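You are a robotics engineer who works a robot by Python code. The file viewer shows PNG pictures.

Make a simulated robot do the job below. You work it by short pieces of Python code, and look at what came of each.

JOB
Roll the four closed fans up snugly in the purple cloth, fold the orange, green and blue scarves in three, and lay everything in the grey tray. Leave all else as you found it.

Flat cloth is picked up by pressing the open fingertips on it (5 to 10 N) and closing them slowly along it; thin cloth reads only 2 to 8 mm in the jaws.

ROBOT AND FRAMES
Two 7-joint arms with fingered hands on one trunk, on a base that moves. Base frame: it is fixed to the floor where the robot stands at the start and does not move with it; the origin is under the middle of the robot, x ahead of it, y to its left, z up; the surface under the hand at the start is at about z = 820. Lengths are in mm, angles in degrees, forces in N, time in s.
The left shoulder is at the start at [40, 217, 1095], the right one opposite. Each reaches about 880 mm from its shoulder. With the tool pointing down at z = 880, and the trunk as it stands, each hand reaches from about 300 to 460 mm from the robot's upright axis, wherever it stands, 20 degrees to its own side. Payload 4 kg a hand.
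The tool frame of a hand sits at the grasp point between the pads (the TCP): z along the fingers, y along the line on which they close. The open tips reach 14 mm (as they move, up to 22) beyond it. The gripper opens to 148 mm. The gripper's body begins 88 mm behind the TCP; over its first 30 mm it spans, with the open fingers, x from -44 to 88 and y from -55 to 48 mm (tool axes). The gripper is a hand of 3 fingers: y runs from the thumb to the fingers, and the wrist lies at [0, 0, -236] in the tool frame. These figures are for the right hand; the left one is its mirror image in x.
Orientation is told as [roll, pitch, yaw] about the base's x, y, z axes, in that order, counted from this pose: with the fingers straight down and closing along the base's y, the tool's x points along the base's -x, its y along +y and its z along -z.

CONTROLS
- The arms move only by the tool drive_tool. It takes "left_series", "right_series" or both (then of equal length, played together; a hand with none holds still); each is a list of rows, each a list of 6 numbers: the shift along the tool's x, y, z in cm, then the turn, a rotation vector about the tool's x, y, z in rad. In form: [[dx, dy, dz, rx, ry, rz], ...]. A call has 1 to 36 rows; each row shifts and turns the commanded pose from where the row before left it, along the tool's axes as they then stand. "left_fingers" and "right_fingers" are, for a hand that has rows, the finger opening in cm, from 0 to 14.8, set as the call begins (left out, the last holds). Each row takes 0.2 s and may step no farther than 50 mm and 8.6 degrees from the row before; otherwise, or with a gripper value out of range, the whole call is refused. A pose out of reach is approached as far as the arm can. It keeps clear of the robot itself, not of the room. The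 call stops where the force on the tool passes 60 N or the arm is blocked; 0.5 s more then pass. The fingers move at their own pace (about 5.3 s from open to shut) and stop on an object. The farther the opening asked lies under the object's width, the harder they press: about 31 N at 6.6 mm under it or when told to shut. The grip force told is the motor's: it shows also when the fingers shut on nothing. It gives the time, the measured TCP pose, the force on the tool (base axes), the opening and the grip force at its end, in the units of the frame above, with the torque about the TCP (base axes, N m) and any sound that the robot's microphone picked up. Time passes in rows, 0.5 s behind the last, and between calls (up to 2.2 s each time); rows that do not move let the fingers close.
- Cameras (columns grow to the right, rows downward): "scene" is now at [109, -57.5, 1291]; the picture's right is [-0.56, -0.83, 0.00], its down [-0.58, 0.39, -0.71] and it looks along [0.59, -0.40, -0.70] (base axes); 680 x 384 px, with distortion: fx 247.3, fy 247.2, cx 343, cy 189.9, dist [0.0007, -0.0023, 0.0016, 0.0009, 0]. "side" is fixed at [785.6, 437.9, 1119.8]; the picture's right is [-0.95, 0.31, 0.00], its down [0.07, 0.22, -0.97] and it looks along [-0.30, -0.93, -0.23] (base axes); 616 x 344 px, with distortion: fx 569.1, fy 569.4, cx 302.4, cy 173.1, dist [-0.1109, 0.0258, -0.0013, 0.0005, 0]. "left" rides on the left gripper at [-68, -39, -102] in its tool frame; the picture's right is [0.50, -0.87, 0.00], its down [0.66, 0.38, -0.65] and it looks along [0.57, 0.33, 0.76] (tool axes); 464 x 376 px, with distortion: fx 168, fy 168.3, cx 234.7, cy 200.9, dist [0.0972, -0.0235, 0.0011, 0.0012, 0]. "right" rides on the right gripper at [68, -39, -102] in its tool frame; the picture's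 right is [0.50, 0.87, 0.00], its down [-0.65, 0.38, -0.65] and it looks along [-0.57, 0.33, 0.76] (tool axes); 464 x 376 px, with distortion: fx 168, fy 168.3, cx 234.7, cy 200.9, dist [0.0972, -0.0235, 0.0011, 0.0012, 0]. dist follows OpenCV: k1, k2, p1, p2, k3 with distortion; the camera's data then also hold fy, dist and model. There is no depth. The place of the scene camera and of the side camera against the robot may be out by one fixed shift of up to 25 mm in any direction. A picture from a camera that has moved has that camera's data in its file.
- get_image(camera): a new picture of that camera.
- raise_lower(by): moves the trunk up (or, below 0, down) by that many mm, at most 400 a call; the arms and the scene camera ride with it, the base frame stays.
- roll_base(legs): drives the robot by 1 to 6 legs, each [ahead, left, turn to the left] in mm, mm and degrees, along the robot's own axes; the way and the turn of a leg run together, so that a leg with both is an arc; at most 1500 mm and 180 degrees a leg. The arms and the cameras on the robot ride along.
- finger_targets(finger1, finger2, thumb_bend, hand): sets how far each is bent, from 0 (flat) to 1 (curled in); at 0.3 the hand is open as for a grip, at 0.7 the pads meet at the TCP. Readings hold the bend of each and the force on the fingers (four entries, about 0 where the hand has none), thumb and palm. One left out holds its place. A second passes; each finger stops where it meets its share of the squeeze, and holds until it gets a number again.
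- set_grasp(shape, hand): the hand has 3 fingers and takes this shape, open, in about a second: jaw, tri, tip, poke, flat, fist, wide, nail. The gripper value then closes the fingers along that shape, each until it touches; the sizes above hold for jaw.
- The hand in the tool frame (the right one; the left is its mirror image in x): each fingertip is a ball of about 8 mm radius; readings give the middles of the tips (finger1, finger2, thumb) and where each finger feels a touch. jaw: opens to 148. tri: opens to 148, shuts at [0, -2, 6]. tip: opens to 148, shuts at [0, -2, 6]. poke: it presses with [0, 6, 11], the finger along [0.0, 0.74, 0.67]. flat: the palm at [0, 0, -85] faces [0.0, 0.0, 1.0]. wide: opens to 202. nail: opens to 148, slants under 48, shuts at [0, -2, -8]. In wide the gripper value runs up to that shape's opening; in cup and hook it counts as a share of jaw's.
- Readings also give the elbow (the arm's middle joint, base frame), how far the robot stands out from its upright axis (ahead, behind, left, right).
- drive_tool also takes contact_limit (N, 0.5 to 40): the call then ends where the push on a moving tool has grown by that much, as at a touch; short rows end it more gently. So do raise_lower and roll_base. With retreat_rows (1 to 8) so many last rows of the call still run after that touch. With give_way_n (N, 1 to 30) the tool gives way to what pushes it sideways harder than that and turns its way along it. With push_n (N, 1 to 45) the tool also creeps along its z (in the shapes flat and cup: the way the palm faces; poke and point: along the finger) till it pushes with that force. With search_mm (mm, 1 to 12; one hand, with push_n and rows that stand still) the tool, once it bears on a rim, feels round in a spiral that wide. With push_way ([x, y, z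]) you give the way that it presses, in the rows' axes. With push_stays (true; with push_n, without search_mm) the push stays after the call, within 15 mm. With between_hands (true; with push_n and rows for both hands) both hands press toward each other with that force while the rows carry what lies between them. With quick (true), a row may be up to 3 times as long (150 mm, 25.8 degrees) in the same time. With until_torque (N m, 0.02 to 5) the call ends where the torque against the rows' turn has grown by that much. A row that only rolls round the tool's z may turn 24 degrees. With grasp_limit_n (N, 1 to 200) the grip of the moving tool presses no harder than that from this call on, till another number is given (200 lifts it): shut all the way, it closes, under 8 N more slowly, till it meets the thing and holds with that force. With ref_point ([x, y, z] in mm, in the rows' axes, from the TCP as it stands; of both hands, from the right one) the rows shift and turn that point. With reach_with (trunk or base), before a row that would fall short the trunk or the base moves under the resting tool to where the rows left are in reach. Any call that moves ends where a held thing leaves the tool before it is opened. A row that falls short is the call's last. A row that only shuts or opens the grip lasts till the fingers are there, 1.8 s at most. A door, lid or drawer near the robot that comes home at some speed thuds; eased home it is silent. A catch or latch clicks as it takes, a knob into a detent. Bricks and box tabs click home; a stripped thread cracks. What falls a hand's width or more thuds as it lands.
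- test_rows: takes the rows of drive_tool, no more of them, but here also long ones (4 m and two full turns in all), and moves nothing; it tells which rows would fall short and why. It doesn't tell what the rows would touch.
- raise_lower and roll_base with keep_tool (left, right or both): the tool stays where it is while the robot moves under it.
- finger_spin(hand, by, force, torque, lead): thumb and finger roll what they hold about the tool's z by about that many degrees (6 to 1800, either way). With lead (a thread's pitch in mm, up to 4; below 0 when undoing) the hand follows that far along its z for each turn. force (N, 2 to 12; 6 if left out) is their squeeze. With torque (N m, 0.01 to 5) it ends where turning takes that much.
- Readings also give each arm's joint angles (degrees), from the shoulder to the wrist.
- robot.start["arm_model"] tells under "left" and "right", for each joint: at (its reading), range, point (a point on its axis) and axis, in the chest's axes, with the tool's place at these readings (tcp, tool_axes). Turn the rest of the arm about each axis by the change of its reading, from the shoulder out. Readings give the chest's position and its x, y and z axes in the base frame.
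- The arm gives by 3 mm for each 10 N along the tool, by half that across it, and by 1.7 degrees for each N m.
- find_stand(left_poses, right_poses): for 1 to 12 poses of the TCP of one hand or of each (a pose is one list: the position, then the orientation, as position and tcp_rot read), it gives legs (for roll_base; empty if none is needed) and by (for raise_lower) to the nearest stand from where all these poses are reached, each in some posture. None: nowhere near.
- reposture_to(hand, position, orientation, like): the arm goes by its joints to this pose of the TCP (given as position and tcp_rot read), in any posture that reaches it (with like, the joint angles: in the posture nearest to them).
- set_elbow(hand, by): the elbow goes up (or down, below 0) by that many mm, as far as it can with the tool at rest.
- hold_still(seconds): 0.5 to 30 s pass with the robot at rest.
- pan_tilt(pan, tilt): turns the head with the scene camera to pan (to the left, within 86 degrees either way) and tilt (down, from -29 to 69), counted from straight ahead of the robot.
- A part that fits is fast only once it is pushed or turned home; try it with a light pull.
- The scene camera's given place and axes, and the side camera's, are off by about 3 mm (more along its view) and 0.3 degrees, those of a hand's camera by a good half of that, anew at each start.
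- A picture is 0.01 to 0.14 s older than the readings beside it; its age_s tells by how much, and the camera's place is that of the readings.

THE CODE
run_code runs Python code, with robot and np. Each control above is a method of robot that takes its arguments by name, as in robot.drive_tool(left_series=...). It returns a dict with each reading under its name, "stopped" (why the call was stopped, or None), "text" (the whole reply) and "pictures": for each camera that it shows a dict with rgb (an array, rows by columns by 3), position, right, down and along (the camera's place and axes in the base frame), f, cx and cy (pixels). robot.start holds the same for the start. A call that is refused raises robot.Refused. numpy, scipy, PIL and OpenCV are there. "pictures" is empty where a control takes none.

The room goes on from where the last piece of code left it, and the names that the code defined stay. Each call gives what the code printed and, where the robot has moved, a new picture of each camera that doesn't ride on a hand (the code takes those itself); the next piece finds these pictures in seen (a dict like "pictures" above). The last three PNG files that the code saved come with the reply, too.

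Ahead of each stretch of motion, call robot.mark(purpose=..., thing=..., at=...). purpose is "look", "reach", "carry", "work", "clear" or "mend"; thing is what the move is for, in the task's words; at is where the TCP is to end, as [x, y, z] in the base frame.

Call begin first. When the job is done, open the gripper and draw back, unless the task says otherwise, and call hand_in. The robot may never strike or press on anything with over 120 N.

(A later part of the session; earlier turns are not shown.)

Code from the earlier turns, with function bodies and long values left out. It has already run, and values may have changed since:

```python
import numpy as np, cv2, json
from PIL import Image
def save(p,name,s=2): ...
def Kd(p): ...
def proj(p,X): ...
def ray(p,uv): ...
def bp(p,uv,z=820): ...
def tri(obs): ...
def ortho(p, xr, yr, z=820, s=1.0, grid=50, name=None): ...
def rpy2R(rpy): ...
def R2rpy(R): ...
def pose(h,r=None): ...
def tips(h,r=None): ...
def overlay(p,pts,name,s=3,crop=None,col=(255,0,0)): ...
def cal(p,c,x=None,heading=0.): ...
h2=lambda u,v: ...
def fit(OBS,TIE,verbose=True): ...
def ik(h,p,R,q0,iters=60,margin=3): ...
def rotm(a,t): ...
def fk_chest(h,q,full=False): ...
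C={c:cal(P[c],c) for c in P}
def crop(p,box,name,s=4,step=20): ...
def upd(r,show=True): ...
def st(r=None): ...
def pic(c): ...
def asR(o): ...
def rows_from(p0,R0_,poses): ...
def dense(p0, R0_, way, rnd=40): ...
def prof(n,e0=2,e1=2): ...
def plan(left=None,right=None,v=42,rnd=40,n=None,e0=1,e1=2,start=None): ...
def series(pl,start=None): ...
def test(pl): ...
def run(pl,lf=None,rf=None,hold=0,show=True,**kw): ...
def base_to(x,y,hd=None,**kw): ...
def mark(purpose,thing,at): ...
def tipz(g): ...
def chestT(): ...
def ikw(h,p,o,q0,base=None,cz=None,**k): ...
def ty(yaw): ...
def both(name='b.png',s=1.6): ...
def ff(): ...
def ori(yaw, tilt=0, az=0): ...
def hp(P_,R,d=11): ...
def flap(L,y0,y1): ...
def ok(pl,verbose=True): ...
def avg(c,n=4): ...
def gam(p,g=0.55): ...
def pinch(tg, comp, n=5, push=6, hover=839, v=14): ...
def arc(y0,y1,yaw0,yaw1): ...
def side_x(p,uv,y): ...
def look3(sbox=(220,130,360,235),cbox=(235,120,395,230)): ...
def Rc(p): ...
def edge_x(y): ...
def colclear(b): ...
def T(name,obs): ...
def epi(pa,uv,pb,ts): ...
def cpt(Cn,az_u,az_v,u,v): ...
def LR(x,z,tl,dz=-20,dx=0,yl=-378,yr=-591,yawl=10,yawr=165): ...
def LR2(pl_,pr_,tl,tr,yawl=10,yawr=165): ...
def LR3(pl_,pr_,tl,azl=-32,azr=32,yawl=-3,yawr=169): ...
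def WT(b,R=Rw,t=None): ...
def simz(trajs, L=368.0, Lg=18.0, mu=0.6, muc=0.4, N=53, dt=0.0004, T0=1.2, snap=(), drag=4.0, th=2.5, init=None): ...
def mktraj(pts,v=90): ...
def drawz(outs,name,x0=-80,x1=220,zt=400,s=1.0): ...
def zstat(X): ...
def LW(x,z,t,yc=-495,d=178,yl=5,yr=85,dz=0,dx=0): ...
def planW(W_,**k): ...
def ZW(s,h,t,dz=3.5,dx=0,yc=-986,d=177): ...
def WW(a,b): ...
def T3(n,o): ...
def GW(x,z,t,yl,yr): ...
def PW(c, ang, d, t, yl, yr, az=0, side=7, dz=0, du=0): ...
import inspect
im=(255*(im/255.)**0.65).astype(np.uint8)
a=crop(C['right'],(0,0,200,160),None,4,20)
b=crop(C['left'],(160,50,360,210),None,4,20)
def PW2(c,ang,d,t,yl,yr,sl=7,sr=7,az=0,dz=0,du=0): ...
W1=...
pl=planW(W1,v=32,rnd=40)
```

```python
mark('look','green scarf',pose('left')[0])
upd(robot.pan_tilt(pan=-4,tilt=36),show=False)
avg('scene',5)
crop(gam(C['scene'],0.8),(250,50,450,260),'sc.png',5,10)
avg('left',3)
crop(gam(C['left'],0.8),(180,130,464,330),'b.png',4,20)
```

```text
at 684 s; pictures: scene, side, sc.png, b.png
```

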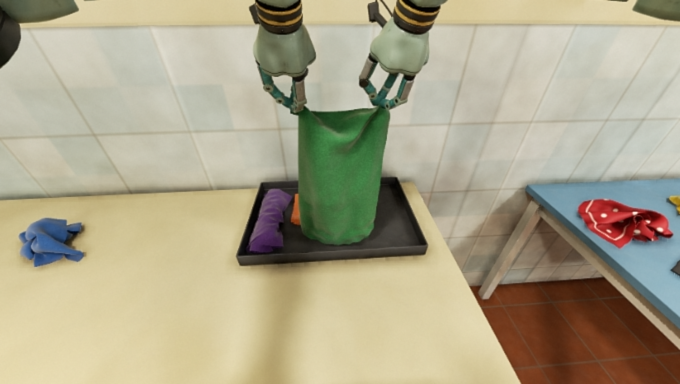

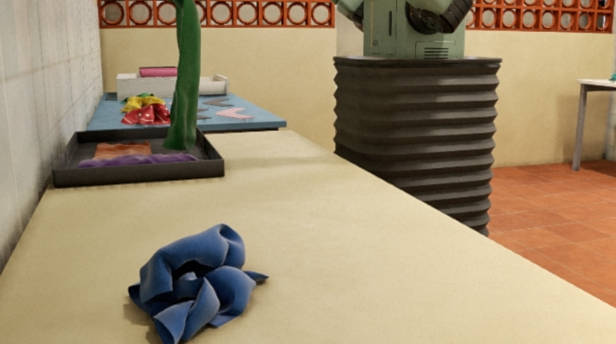

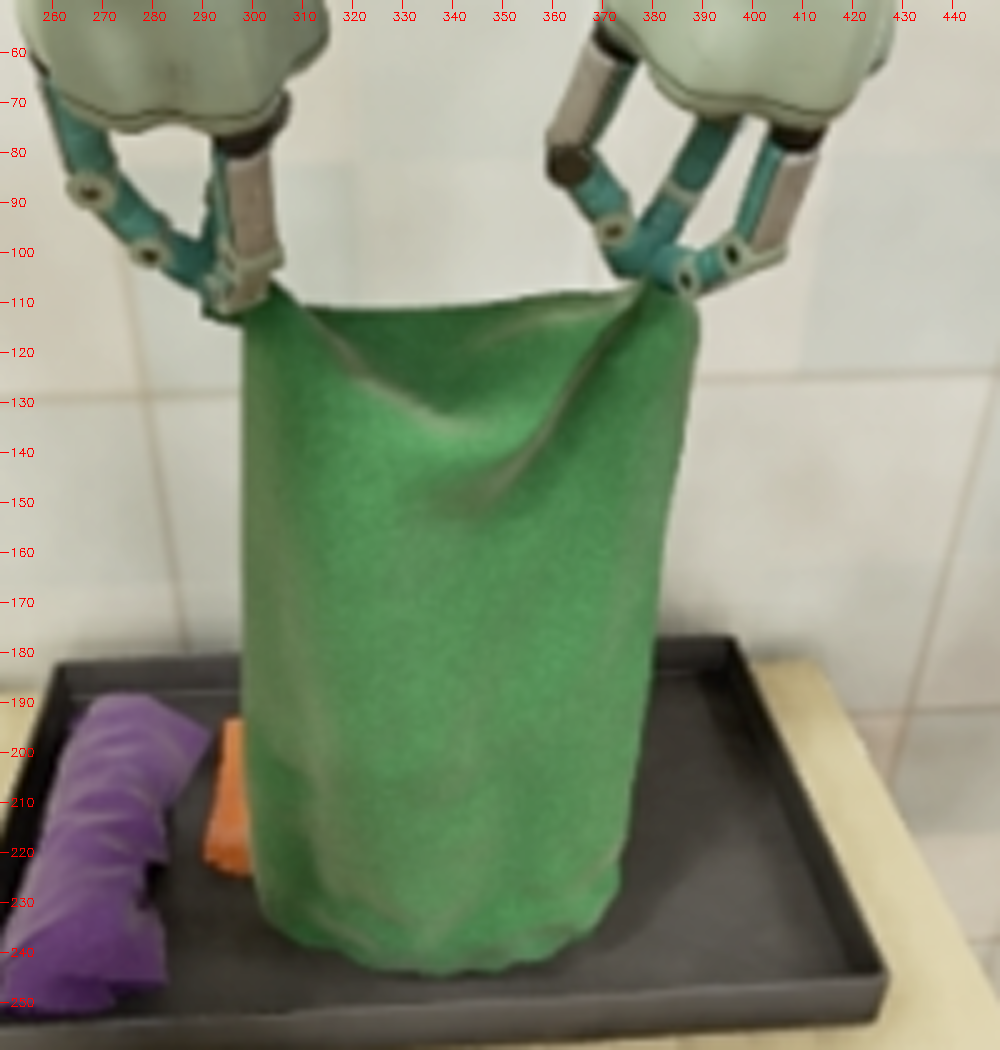

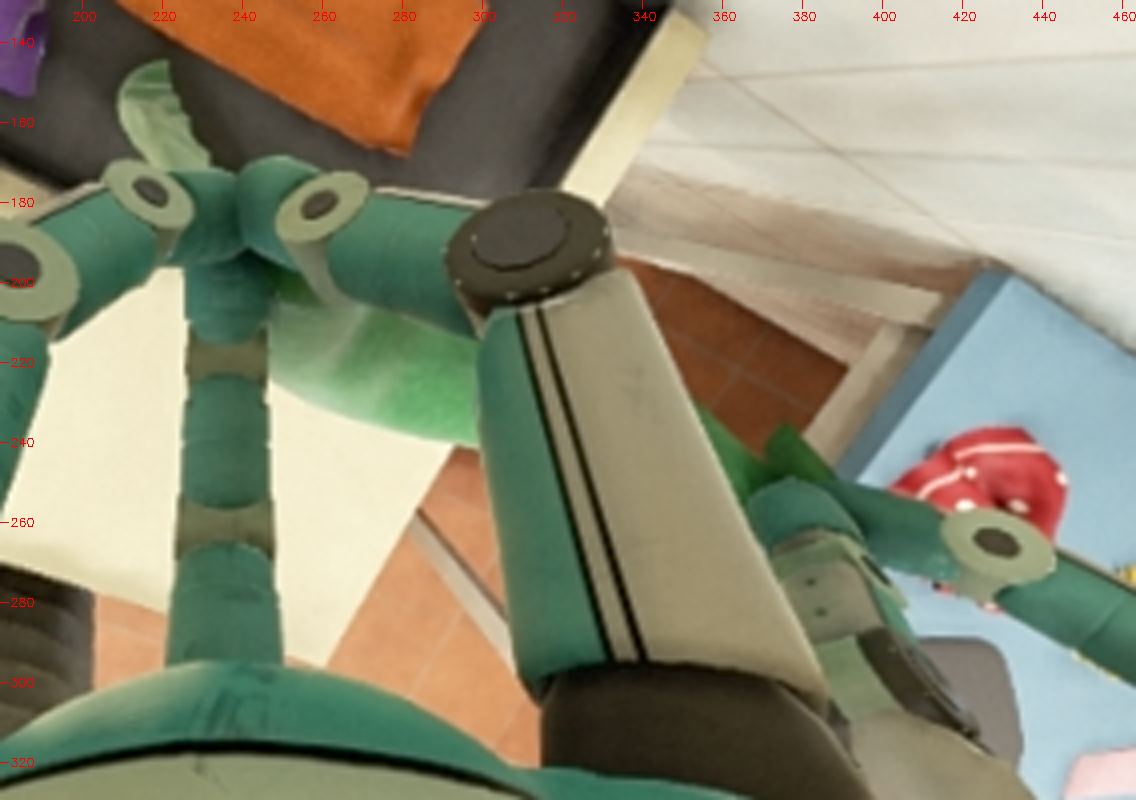

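```python
mark('mend','green scarf: open the turned-in side edge',[650,-1004,1236])
W1=[PW2([650,-1004,1236],-1.2,179,42,-15,175,4,7,dz=-9)]
pl=planW(W1,v=32,rnd=40);print(len(pl['left']))
if ok(pl): run(pl)
avg('scene',3);avg('side',3)
crop(gam(C['scene'],0.8),(250,50,450,260),'sc.png',5,10)
crop(C['side'],(100,0,260,200),'sd.png',5,10)
both('b.png',1.8)
```

```text
15
t 687.2 stopped: None base [7.0, -969.5, -1.2] chest [9.9, -967.9, 1184.6]
  left [643.0, -913.3, 1236.9] [10.0, -41.1, -21.1] F [-0.2, -0.2, -0.4] gap 4.0 g 29.7 q [130, 20, -110, 88, -112, 78, -59]
  right [638.7, -1094.9, 1254.0] [-12.6, 41.2, 171.7] F [0.4, 0.9, -0.5] gap 7.0 g 30.0 q [134, 27, -114, 90, -104, 71, -44]
   err left [-0.2  0.3  0.2] 0.4 rows 15
   err right [-0.8  0.2 -0.6] 0.2 rows 15
at 687 s; pictures: scene, side, sc.png, sd.png, b.png
```

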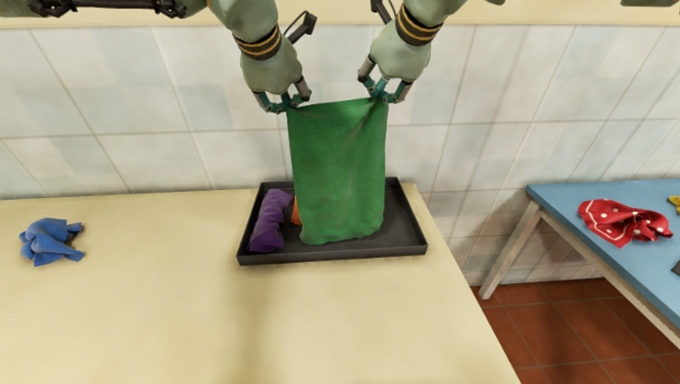

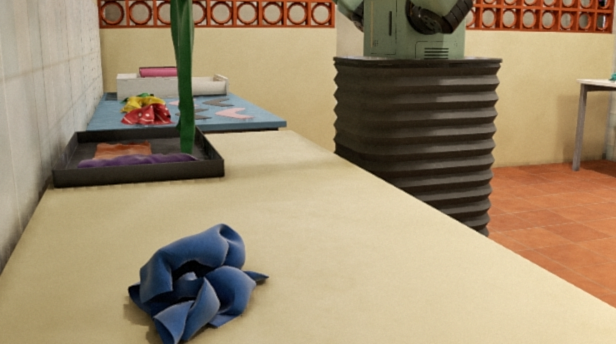

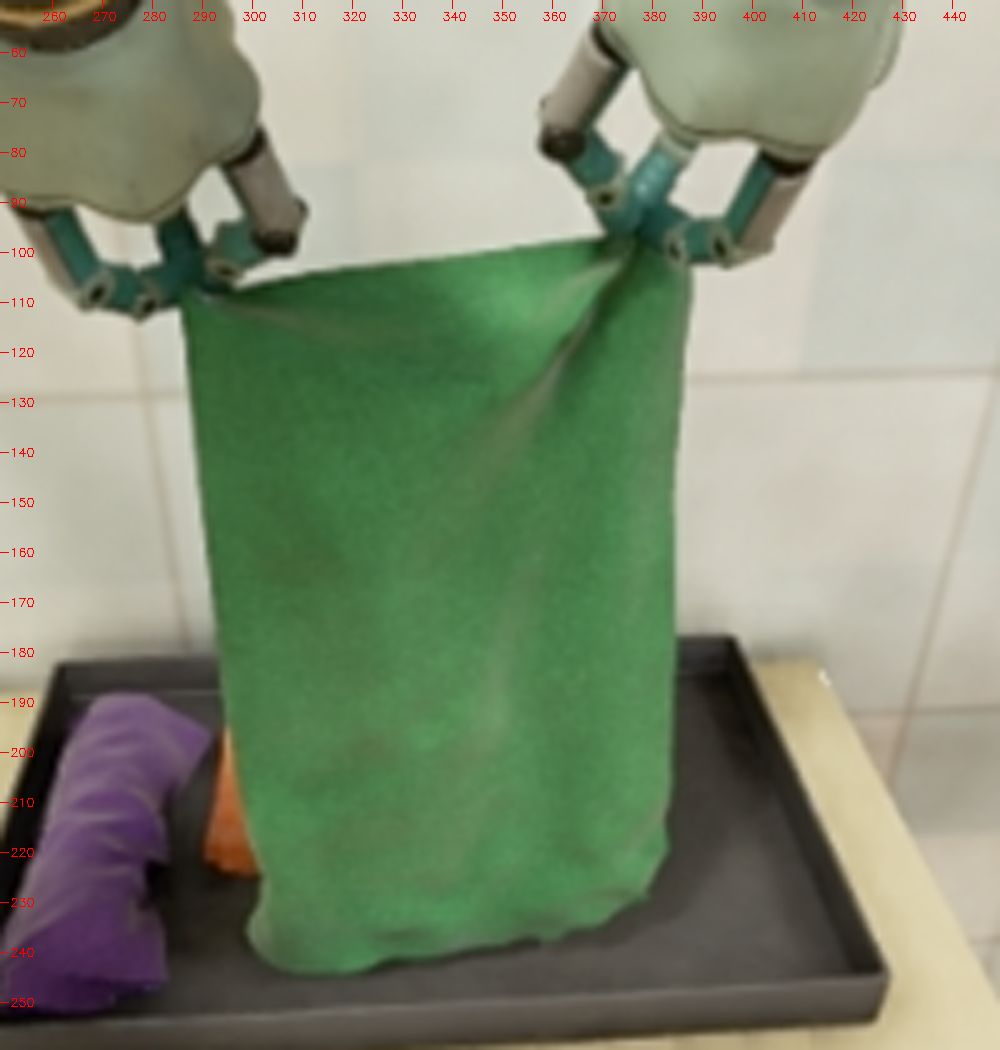

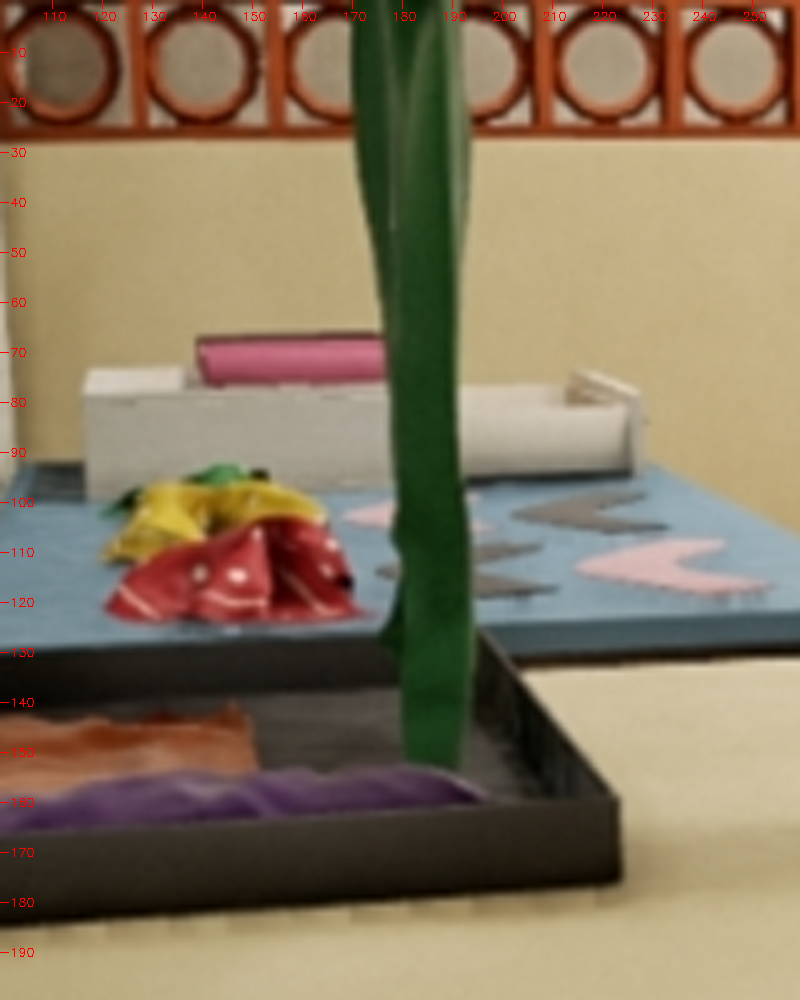

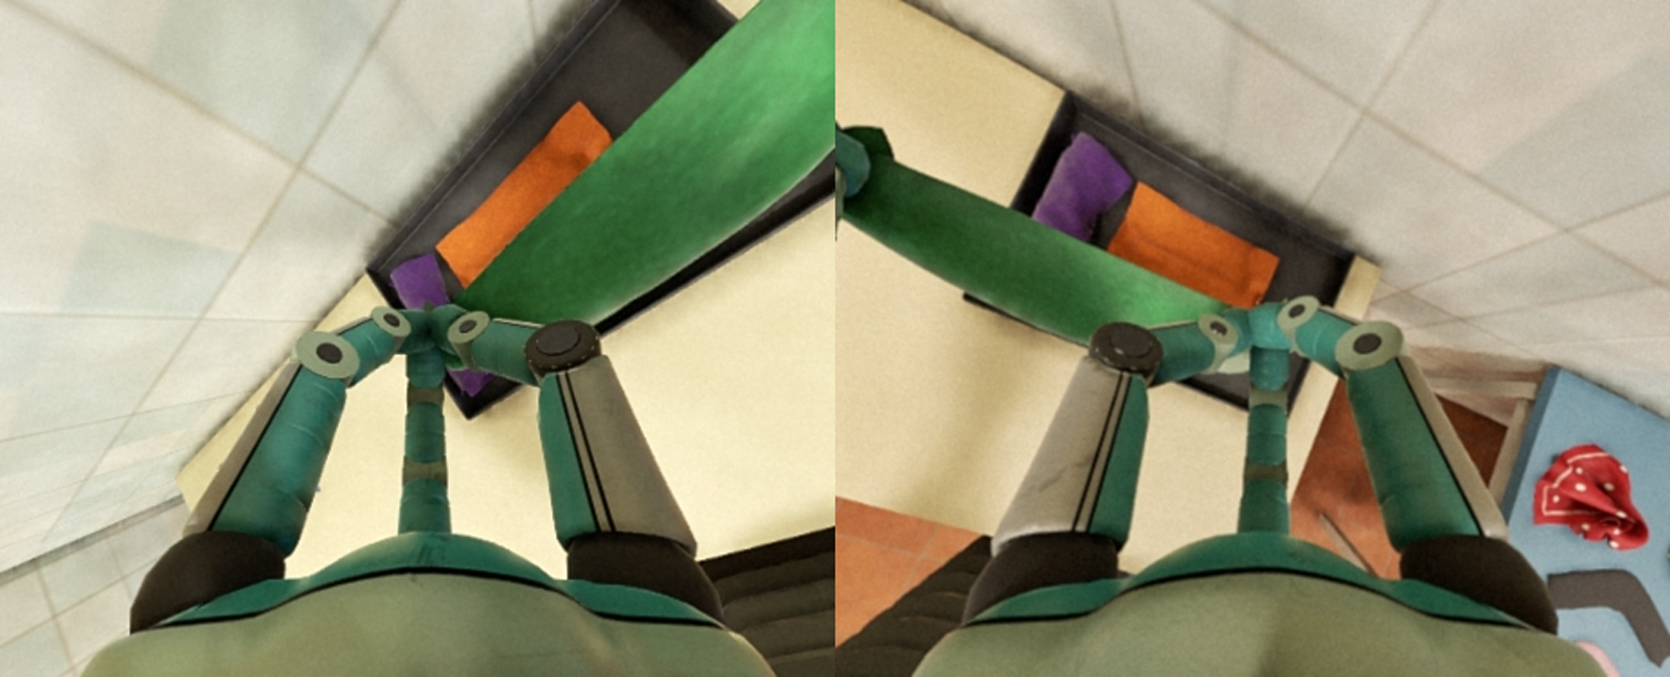

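```python
def ray(p,uv):
    a=bp(p,uv,0.);d=a-p['position'];return d/np.linalg.norm(d)
def gmask(p):
    r=p['rgb'].astype(float);return (r[...,1]-np.maximum(r[...,0],r[...,2]))/(r.sum(-1)+30)
def widths(p,X,rows,c0,c1):
    m=gmask(p)
    for v in rows:
        idx=np.where(m[v,c0:c1]>0.035)[0]
        if len(idx)==0: continue
        o=[]
        for u in(idx[0]+c0-.5,idx[-1]+c0+.5):
            d=ray(p,(u,v));t=(X-p['position'][0])/d[0];o.append(p['position']+t*d)
        print(v,np.round(o[0][1:]),np.round(o[1][1:]),'w',round(o[0][1]-o[1][1]))
widths(C['scene'],630,range(115,245,10),270,400)
m=gmask(C['side'])
for v in range(5,155,12):
    idx=np.where(m[v,160:210]>0.03)[0]
    print(v,np.round(side_x(C['side'],(idx[0]+159.5,v),-900)),np.round(side_x(C['side'],(idx[-1]+160.5,v),-900)))
crop(gam(C['side'],0.6),(160,0,210,165),'sd.png',7,10)
```

```text
Traceback (most recent call last):
  File "code220", line 3, in ray
    a=bp(p,uv,0.);d=a-p['position'];return d/np.linalg.norm(d)
  File "code2", line 26, in bp
    v=ray(p,uv); t=(z-p['position'][2])/v[:,2]
  File "code220", line 3, in ray
    a=bp(p,uv,0.);d=a-p['position'];return d/np.linalg.norm(d)
  File "code2", line 26, in bp
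    v=ray(p,uv); t=(z-p['position'][2])/v[:,2]
RecursionError: maximum recursion depth exceeded
at 687 s; pictures: none, as the robot has not moved
```

```python
import linecache
def ray(p,uv):
    K,d=Kd(p)
    n=cv2.undistortPointsIter(np.array(uv,float).reshape(-1,1,2),K,d,None,None,(cv2.TERM_CRITERIA_COUNT|cv2.TERM_CRITERIA_EPS,100,1e-9)).reshape(-1,2)
    v=np.c_[n,np.ones(len(n))]@Rc(p)
    return v/np.linalg.norm(v,axis=1)[:,None]
def widths(p,X,rows,c0,c1,mk=None):
    m=(mk or gmask)(p)
    for v in rows:
        idx=np.where(m[v,c0:c1]>0.035)[0]
        if len(idx)==0: continue
        o=[]
        for u in(idx[0]+c0-.5,idx[-1]+c0+.5):
            d=ray(p,(u,v))[0];t=(X-p['position'][0])/d[0];o.append(p['position']+t*d)
        print(v,np.round(o[0][1:]),np.round(o[1][1:]),'w',round(o[0][1]-o[1][1]))
widths(C['scene'],630,range(115,245,10),270,400)
m=gmask(C['side'])
for v in range(5,155,12):
    idx=np.where(m[v,160:210]>0.05)[0]
    print(v,np.round(side_x(C['side'],(idx[0]+159.5,v),-900)),np.round(side_x(C['side'],(idx[-1]+160.5,v),-900)))
crop(gam(C['side'],0.6),(160,0,210,165),'sd.png',7,10)
```

```text
115 [-910. 1215.] [-1112.  1208.] w 202
125 [-909. 1195.] [-1114.  1187.] w 205
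135 [-908. 1174.] [-1114.  1164.] w 206
145 [-907. 1151.] [-1114.  1141.] w 207
155 [-909. 1127.] [-1119.  1116.] w 210
165 [-908. 1103.] [-1121.  1090.] w 214
175 [-907. 1076.] [-1124.  1062.] w 218
185 [-903. 1048.] [-1127.  1033.] w 224
195 [-907. 1019.] [-1130.  1002.] w 223
205 [-908.  987.] [-1133.   969.] w 225
215 [-909.  953.] [-1134.   934.] w 225
225 [-911.  917.] [-1129.   897.] w 218
235 [-899.  881.] [-1101.   860.] w 202
5 [[ 667. -900. 1183.]] [[ 624. -900. 1183.]]
17 [[ 668. -900. 1157.]] [[ 625. -900. 1157.]]
29 [[ 666. -900. 1130.]] [[ 624. -900. 1130.]]
41 [[ 663. -900. 1104.]] [[ 624. -900. 1103.]]
53 [[ 660. -900. 1077.]] [[ 625. -900. 1076.]]
65 [[ 656. -900. 1050.]] [[ 626. -900. 1049.]]
77 [[ 655. -900. 1022.]] [[ 627. -900. 1022.]]
89 [[ 656. -900.  995.]] [[ 628. -900.  994.]]
101 [[ 655. -900.  967.]] [[ 625. -900.  966.]]
113 [[ 656. -900.  939.]] [[ 623. -900.  938.]]
125 [[ 664. -900.  912.]] [[ 620. -900.  910.]]
137 [[ 658. -900.  883.]] [[ 623. -900.  881.]]
149 [[ 657. -900.  854.]] [[ 629. -900.  853.]]
at 687 s; pictures: sd.png
```

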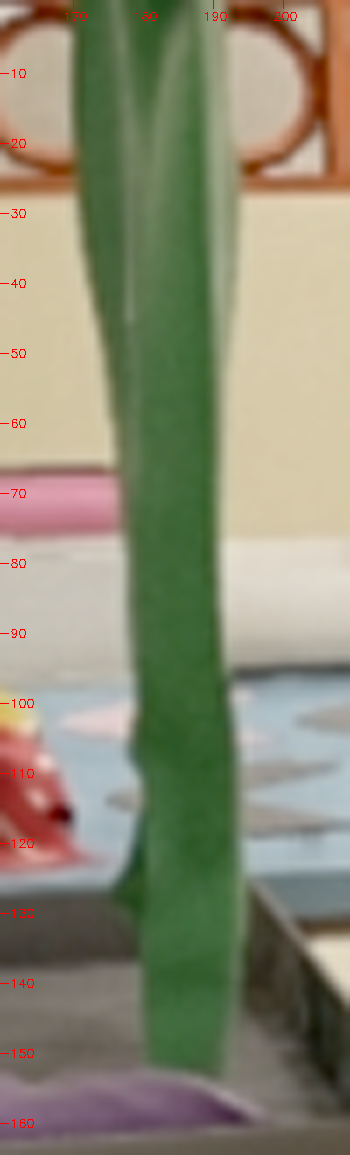

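```python
import os,glob
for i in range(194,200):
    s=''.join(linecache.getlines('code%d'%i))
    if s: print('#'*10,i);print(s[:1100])
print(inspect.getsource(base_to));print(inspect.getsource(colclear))
fs=sorted(glob.glob('/workdir/runs/start0/*'),key=os.path.getmtime);print(len(fs),[os.path.basename(f_) for f_ in fs[-40:]])
```

```text
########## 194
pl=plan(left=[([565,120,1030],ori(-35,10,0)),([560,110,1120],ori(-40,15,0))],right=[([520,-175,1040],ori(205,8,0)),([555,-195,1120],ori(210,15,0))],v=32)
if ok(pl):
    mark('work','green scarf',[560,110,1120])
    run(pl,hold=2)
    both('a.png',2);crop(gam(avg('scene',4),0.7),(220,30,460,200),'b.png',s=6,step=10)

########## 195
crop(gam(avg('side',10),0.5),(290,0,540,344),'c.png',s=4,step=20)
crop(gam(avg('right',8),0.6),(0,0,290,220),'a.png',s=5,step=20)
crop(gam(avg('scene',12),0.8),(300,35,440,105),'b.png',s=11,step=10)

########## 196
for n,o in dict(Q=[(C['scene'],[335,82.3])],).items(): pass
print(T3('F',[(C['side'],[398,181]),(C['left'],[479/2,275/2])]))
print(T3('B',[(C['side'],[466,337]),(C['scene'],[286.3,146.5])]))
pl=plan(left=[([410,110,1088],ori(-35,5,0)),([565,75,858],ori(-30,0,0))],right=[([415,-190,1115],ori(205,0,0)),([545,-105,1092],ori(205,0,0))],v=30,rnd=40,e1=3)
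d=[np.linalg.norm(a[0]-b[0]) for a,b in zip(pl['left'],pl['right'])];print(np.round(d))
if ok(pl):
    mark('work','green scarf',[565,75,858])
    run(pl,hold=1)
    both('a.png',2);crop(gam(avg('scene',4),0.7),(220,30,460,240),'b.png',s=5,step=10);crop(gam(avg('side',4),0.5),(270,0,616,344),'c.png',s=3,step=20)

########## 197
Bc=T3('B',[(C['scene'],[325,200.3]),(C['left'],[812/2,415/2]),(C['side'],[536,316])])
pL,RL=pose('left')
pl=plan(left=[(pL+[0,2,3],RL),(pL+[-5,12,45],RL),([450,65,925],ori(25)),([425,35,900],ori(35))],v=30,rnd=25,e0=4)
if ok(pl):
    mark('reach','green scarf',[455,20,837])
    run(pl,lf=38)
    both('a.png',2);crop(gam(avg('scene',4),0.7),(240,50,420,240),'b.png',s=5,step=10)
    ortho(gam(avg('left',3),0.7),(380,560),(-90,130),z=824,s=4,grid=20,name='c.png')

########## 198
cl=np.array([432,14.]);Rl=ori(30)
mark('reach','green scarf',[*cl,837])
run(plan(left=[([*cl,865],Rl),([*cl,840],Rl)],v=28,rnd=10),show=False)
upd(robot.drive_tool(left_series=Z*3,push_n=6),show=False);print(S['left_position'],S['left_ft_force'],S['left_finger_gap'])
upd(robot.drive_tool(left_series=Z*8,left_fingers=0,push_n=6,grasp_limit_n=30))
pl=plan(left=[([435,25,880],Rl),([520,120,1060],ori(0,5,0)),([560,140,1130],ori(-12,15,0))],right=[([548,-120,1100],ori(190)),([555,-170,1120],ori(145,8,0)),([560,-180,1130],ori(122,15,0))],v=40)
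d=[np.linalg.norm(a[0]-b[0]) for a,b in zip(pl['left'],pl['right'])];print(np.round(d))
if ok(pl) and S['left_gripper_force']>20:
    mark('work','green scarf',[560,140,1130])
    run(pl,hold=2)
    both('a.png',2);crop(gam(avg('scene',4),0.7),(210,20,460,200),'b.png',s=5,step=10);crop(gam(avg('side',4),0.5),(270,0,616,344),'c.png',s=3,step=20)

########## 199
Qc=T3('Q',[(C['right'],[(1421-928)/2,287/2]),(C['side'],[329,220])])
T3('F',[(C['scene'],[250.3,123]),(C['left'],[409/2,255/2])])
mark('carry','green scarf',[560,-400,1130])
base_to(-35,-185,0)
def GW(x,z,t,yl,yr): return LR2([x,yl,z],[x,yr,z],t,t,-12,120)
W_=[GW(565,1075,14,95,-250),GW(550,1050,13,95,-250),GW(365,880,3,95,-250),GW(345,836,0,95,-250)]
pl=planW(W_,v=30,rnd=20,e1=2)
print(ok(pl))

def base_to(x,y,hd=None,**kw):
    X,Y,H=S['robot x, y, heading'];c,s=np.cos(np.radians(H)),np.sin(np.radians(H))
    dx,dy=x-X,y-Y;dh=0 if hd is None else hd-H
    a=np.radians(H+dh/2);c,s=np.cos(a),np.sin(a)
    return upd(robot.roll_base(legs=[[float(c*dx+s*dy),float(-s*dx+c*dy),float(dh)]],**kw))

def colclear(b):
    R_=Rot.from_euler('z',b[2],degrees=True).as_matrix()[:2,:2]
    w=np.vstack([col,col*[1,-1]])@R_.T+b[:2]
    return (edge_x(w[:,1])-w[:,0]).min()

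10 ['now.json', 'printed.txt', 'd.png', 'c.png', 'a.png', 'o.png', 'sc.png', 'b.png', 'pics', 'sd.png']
at 687 s; pictures: none, as the robot has not moved
```

```python
for b in ([7,-969.5,-1.2],[17,-490,-1.2],[17,-490,0],[22,-490,-1.2],[12,-700,-1.2]): print(b,round(colclear(np.array(b,float)),1))
print(edge_x(np.array([-400,-520,-650.])))
```

```text
[7, -969.5, -1.2] 34.5
[17, -490, -1.2] 32.3
[17, -490, 0] 31.2
[22, -490, -1.2] 27.3
[12, -700, -1.2] 33.3
[276.66666667 273.86666667 271.28571429]
at 687 s; pictures: none, as the robot has not moved
```

```python
mark('mend','green scarf: lay it flat to take it anew',[700,-525,1272])
pl=planW([PW2([688,-1004,1274],-1.2,179,38,-8,175,5,7,dz=-6)],v=26)
if ok(pl):
    run(pl,show=False)
    base_to(18,-495,-1.2)
    upd(robot.pan_tilt(pan=-2,tilt=48),show=False)
    avg('scene',3);avg('side',3)
    crop(gam(C['scene'],0.8),(250,0,450,260),'sc.png',4,10)
```

```text
t 692.3 stopped: None base [15.7, -487.5, -1.9] chest [23.2, -486.0, 1184.6]
  left [695.2, -437.0, 1278.4] [2.6, -38.1, -12.5] F [0.0, 0.3, -0.3] gap 4.0 g 29.6 q [129, 13, -109, 66, -103, 83, -73]
  right [690.5, -618.6, 1290.5] [-11.7, 37.3, 171.7] F [0.3, 0.7, 0.3] gap 7.0 g 29.2 q [132, 20, -112, 67, -95, 78, -64]
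at 694 s; pictures: scene, side, sc.png
```

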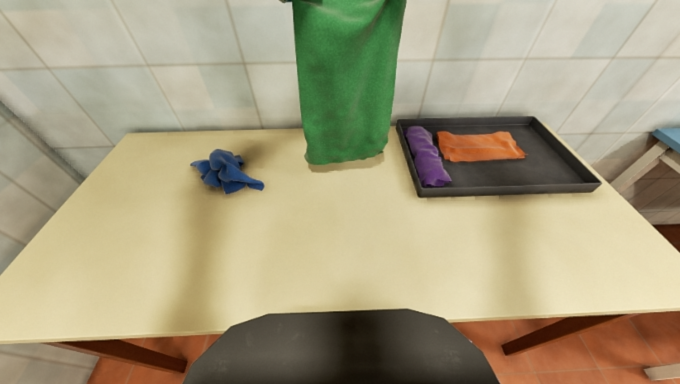

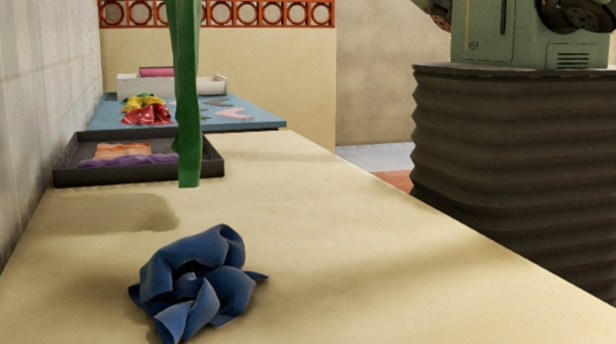

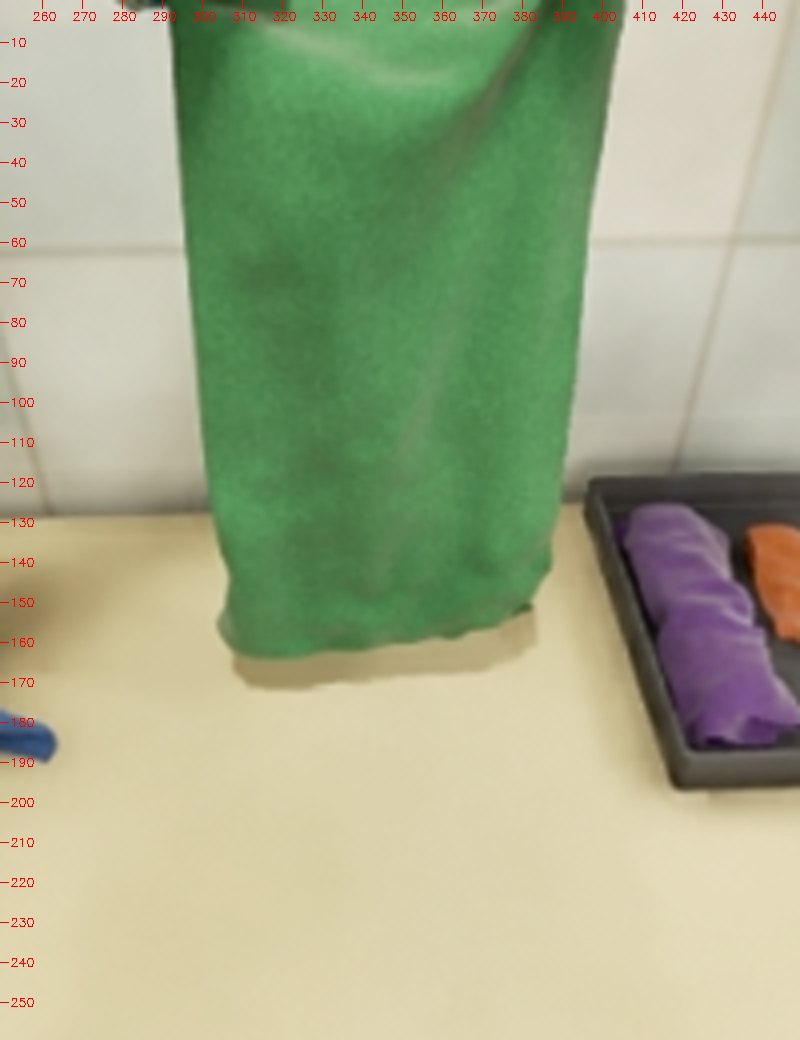

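```python
mark('mend','green scarf: lay it flat to take it anew',[332,-520,845])
W1=[PW2([708,-508,1206],-1.9,180,33,-6,175,5,7,dz=-5),PW2([664,-524,1168],-1.9,180,28,-5,175,5,7,dz=-4),PW2([500,-522,1015],-1.9,180,10,0,172,4,5,dz=-2),PW2([362,-520,880],-1.9,180,-3,3,170,2,2),PW2([334,-520,832],-1.9,180,-5,3,170,0,0)]
pl=planW(W1,v=28,rnd=20);print(len(pl['left']),pl['left'][-1][0])
if ok(pl):
    run(pl)
    avg('scene',3);avg('side',3);both('b.png',1.8)
    ortho(gam(C['scene'],0.8),(260,760),(-720,-320),z=823,s=2,grid=50,name='o.png')
```

```text
23 [ 338.11699071 -430.04948057  844.95053108]
t 699.8 stopped: None base [15.6, -487.5, -1.9] chest [22.3, -486.9, 1186.0]
  left [338.8, -430.4, 844.2] [0.1, 5.1, 1.2] F [-0.3, 0.4, 0.7] gap 4.0 g 30.1 q [94, 20, -117, 127, -121, 77, -2]
  right [332.8, -610.0, 844.2] [1.0, -5.0, 168.1] F [0.6, -0.7, 0.2] gap 7.0 g 30.0 q [100, 25, -126, 131, -119, 69, 6]
   err left [ 0.7 -0.4 -0.8] 0.1 rows 23
   err right [ 0.7 -0.  -0.8] 0.1 rows 23
at 700 s; pictures: scene, side, b.png, o.png
```

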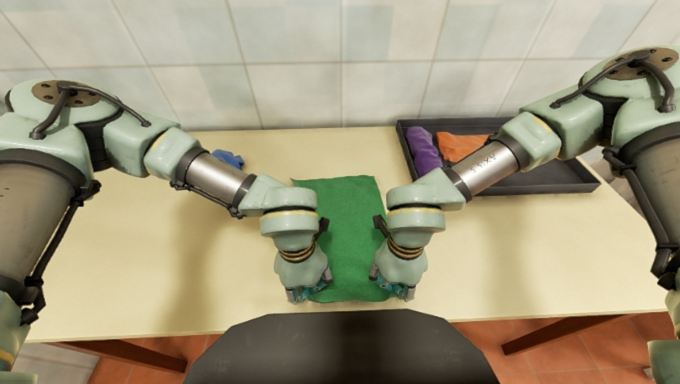

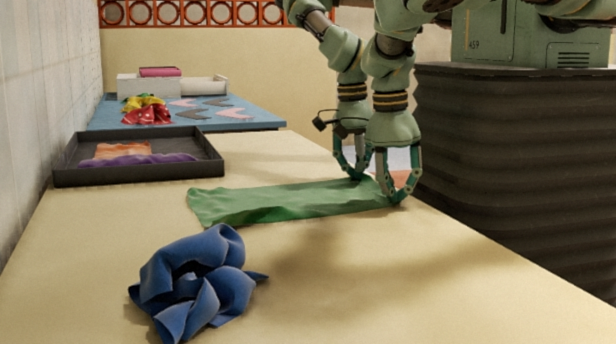

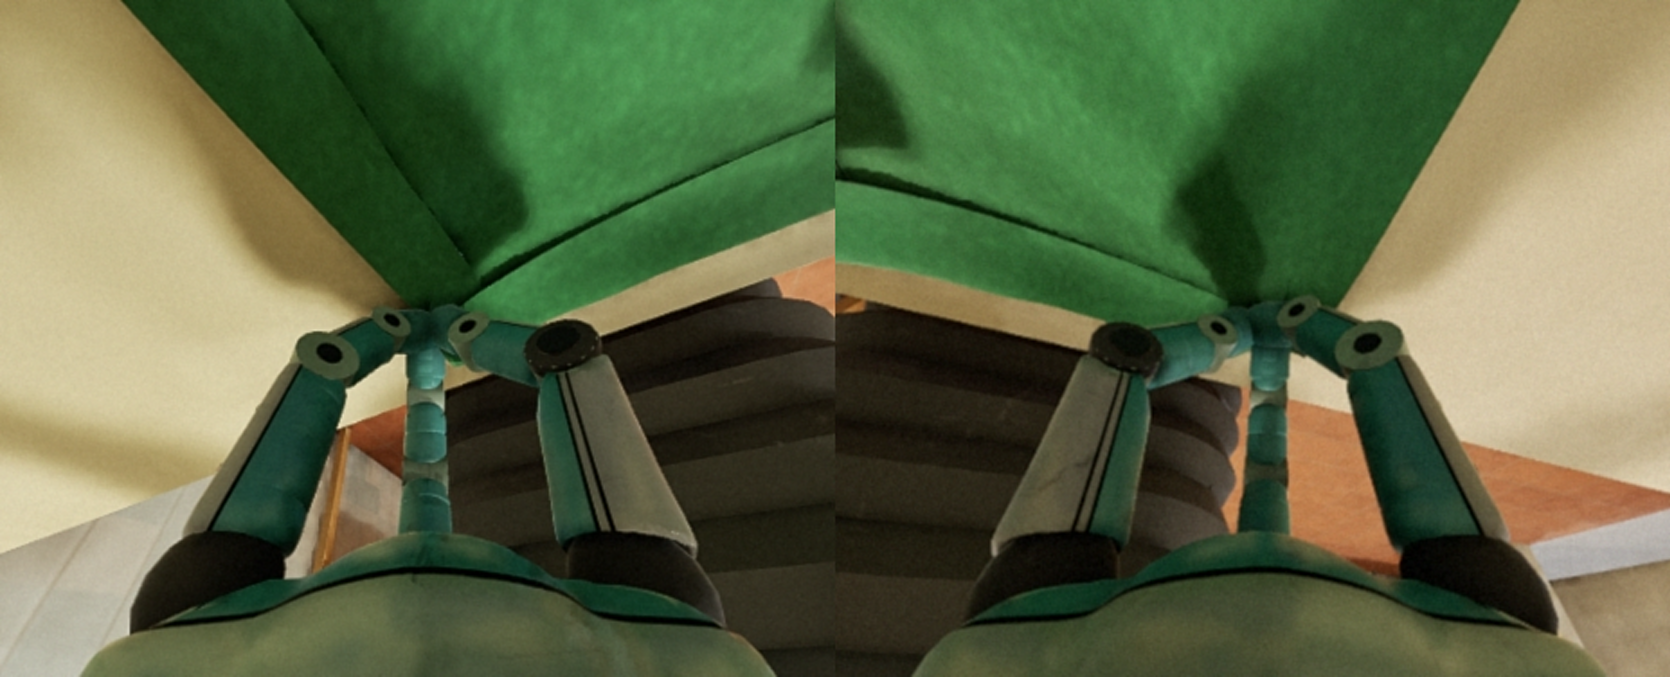

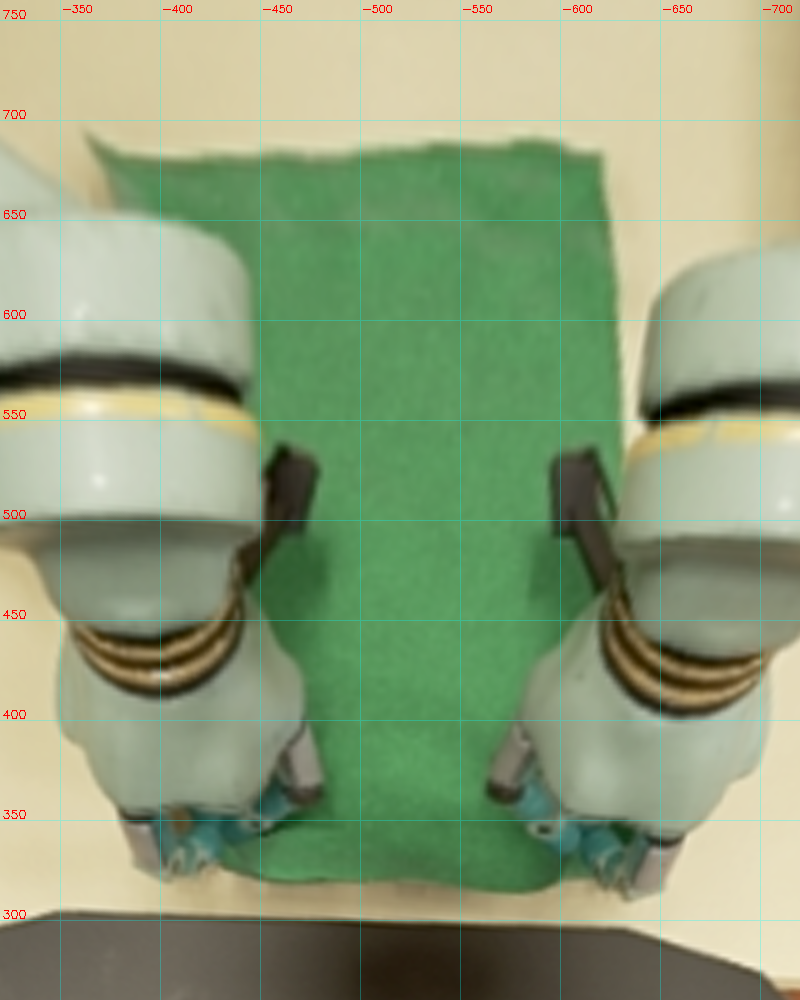

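```python
pL,RL=pose('left');pR,RR=pose('right')
mark('reach','green scarf, far corners',[640,-392,890])
pl=plan(left=[(pL+[0,0,2],RL),(pL+[3,3,40],RL),([480,-405,925],ori(10)),([625,-392,900],ori(14))],right=[(pR+[0,0,2],RR),(pR+[3,0,40],RR),([480,-606,925],ori(165)),([625,-604,900],ori(163))],v=40,rnd=35,e0=5)
if ok(pl):
    run(pl,lf=33,rf=33)
    avg('scene',3);avg('side',3);avg('left',3);avg('right',3)
    both('b.png',1.8)
    crop(gam(C['side'],0.7),(170,160,430,250),'sd.png',5,10)
    a=[ortho(gam(C['left'],0.8),(580,740),(-480,-320),z=824,s=5,grid=20),ortho(gam(C['right'],0.8),(580,740),(-680,-520),z=824,s=5,grid=20)]
    Image.fromarray(np.hstack(a)).save('o.png')
```

```text
t 703.1 stopped: None base [15.6, -487.5, -1.9] chest [23.8, -486.6, 1184.6]
  left [625.1, -392.3, 900.5] [-0.2, -0.2, 13.7] F [-0.4, -0.2, 0.0] gap 33.5 g 0.0 q [98, 16, -116, 68, -98, 84, -51]
  right [625.9, -603.4, 900.3] [0.2, 0.1, 163.0] F [0.3, -0.3, -0.3] gap 32.8 g 0.0 q [100, 12, -122, 64, -91, 81, -53]
   err left [ 0.1 -0.3  0.5] 0.4 rows 12
   err right [0.9 0.6 0.3] 0.2 rows 12
at 703 s; pictures: scene, side, b.png, sd.png, o.png
```

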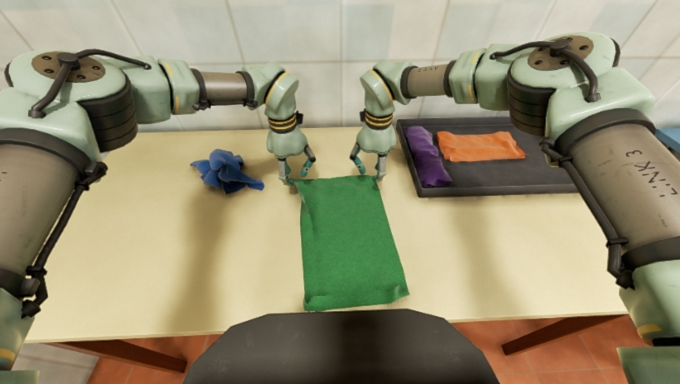

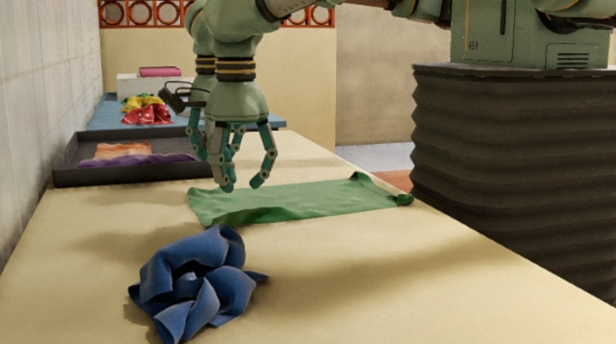

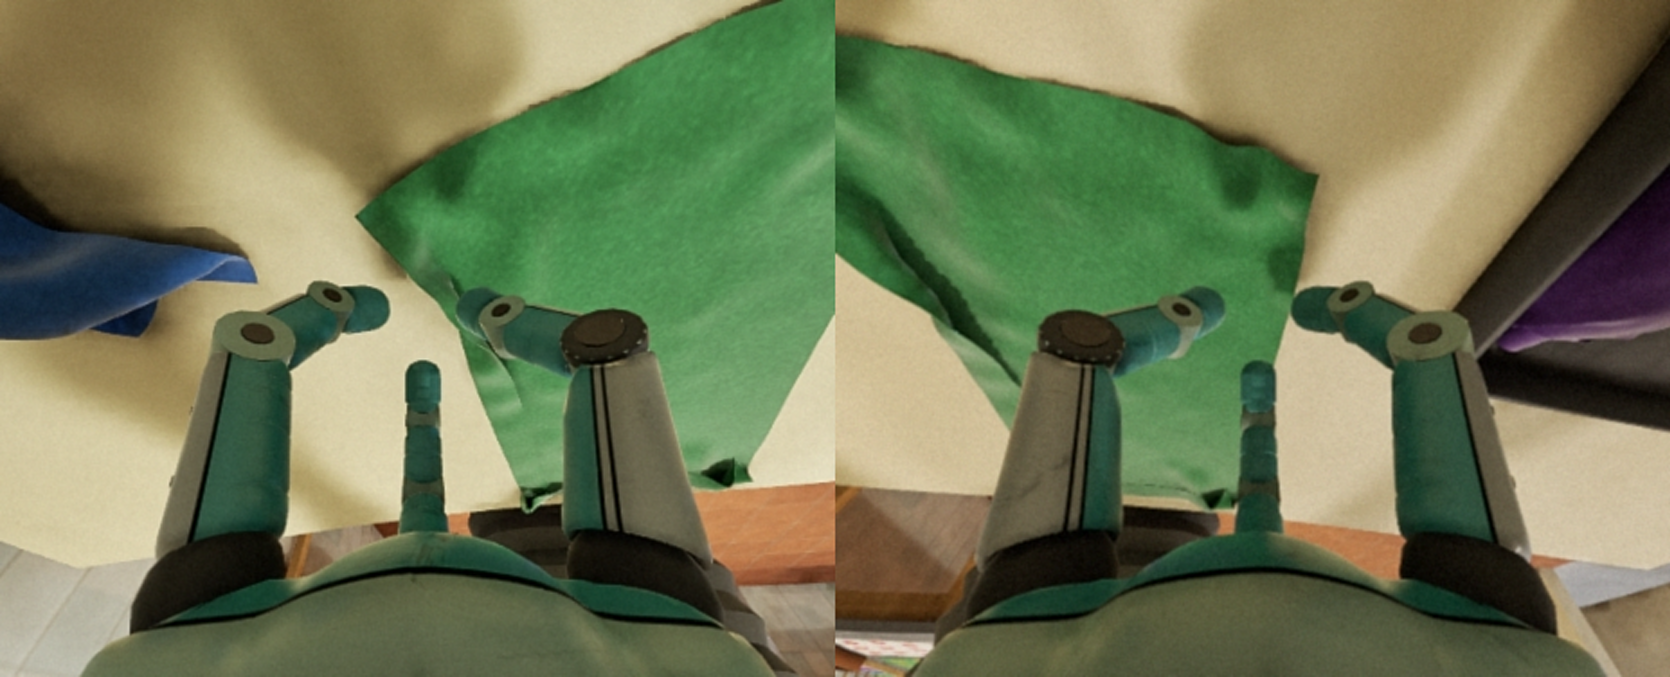

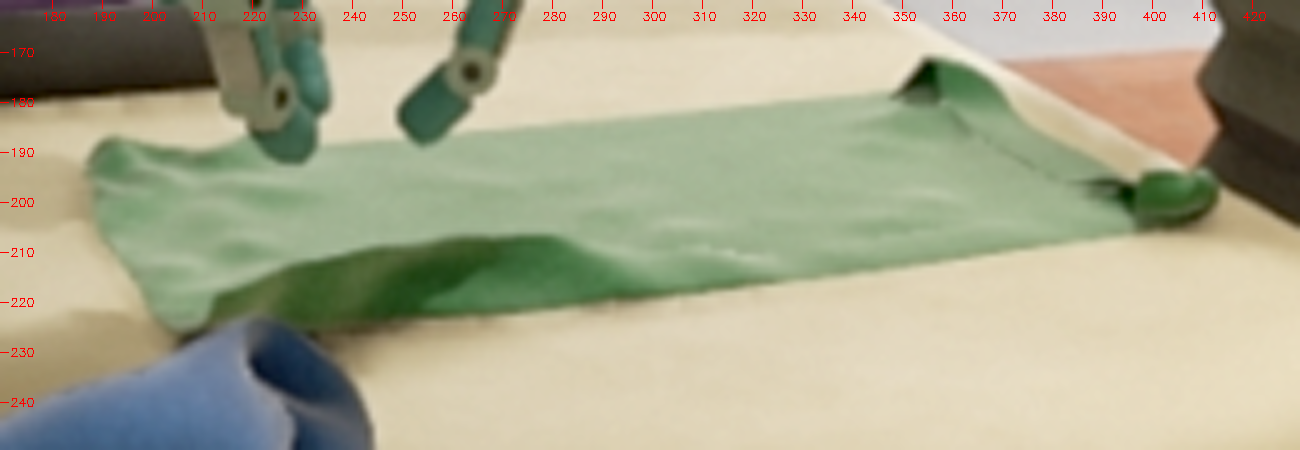

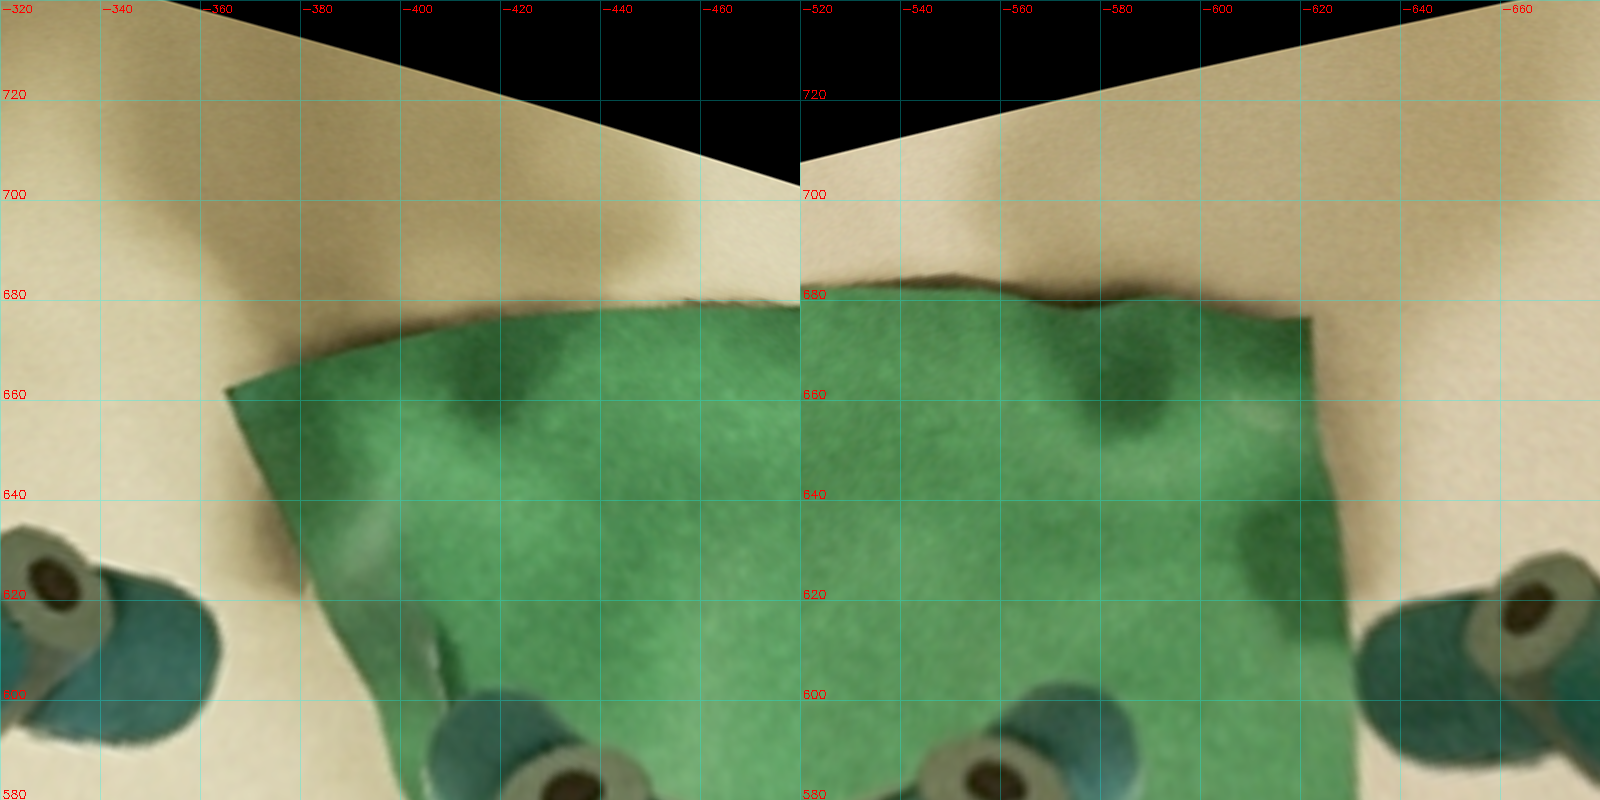

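```python
avg('scene',8);avg('side',8);avg('left',5);avg('right',5)
ortho(gam(C['scene'],0.75),(280,720),(-680,-340),z=824,s=3,grid=50,name='o.png')
crop(gam(C['side'],0.6),(300,160,425,230),'sd.png',11,10)
a=crop(gam(C['left'],0.7),(230,140,430,300),None,4,20);b=crop(gam(C['right'],0.7),(0,90,250,300),None,4,20)[:640]
b=crop(gam(C['right'],0.7),(0,130,240,290),None,4,20)
Image.fromarray(np.hstack([a,b])).save('b.png')
```

```text
at 703 s; pictures: o.png, sd.png, b.png
```

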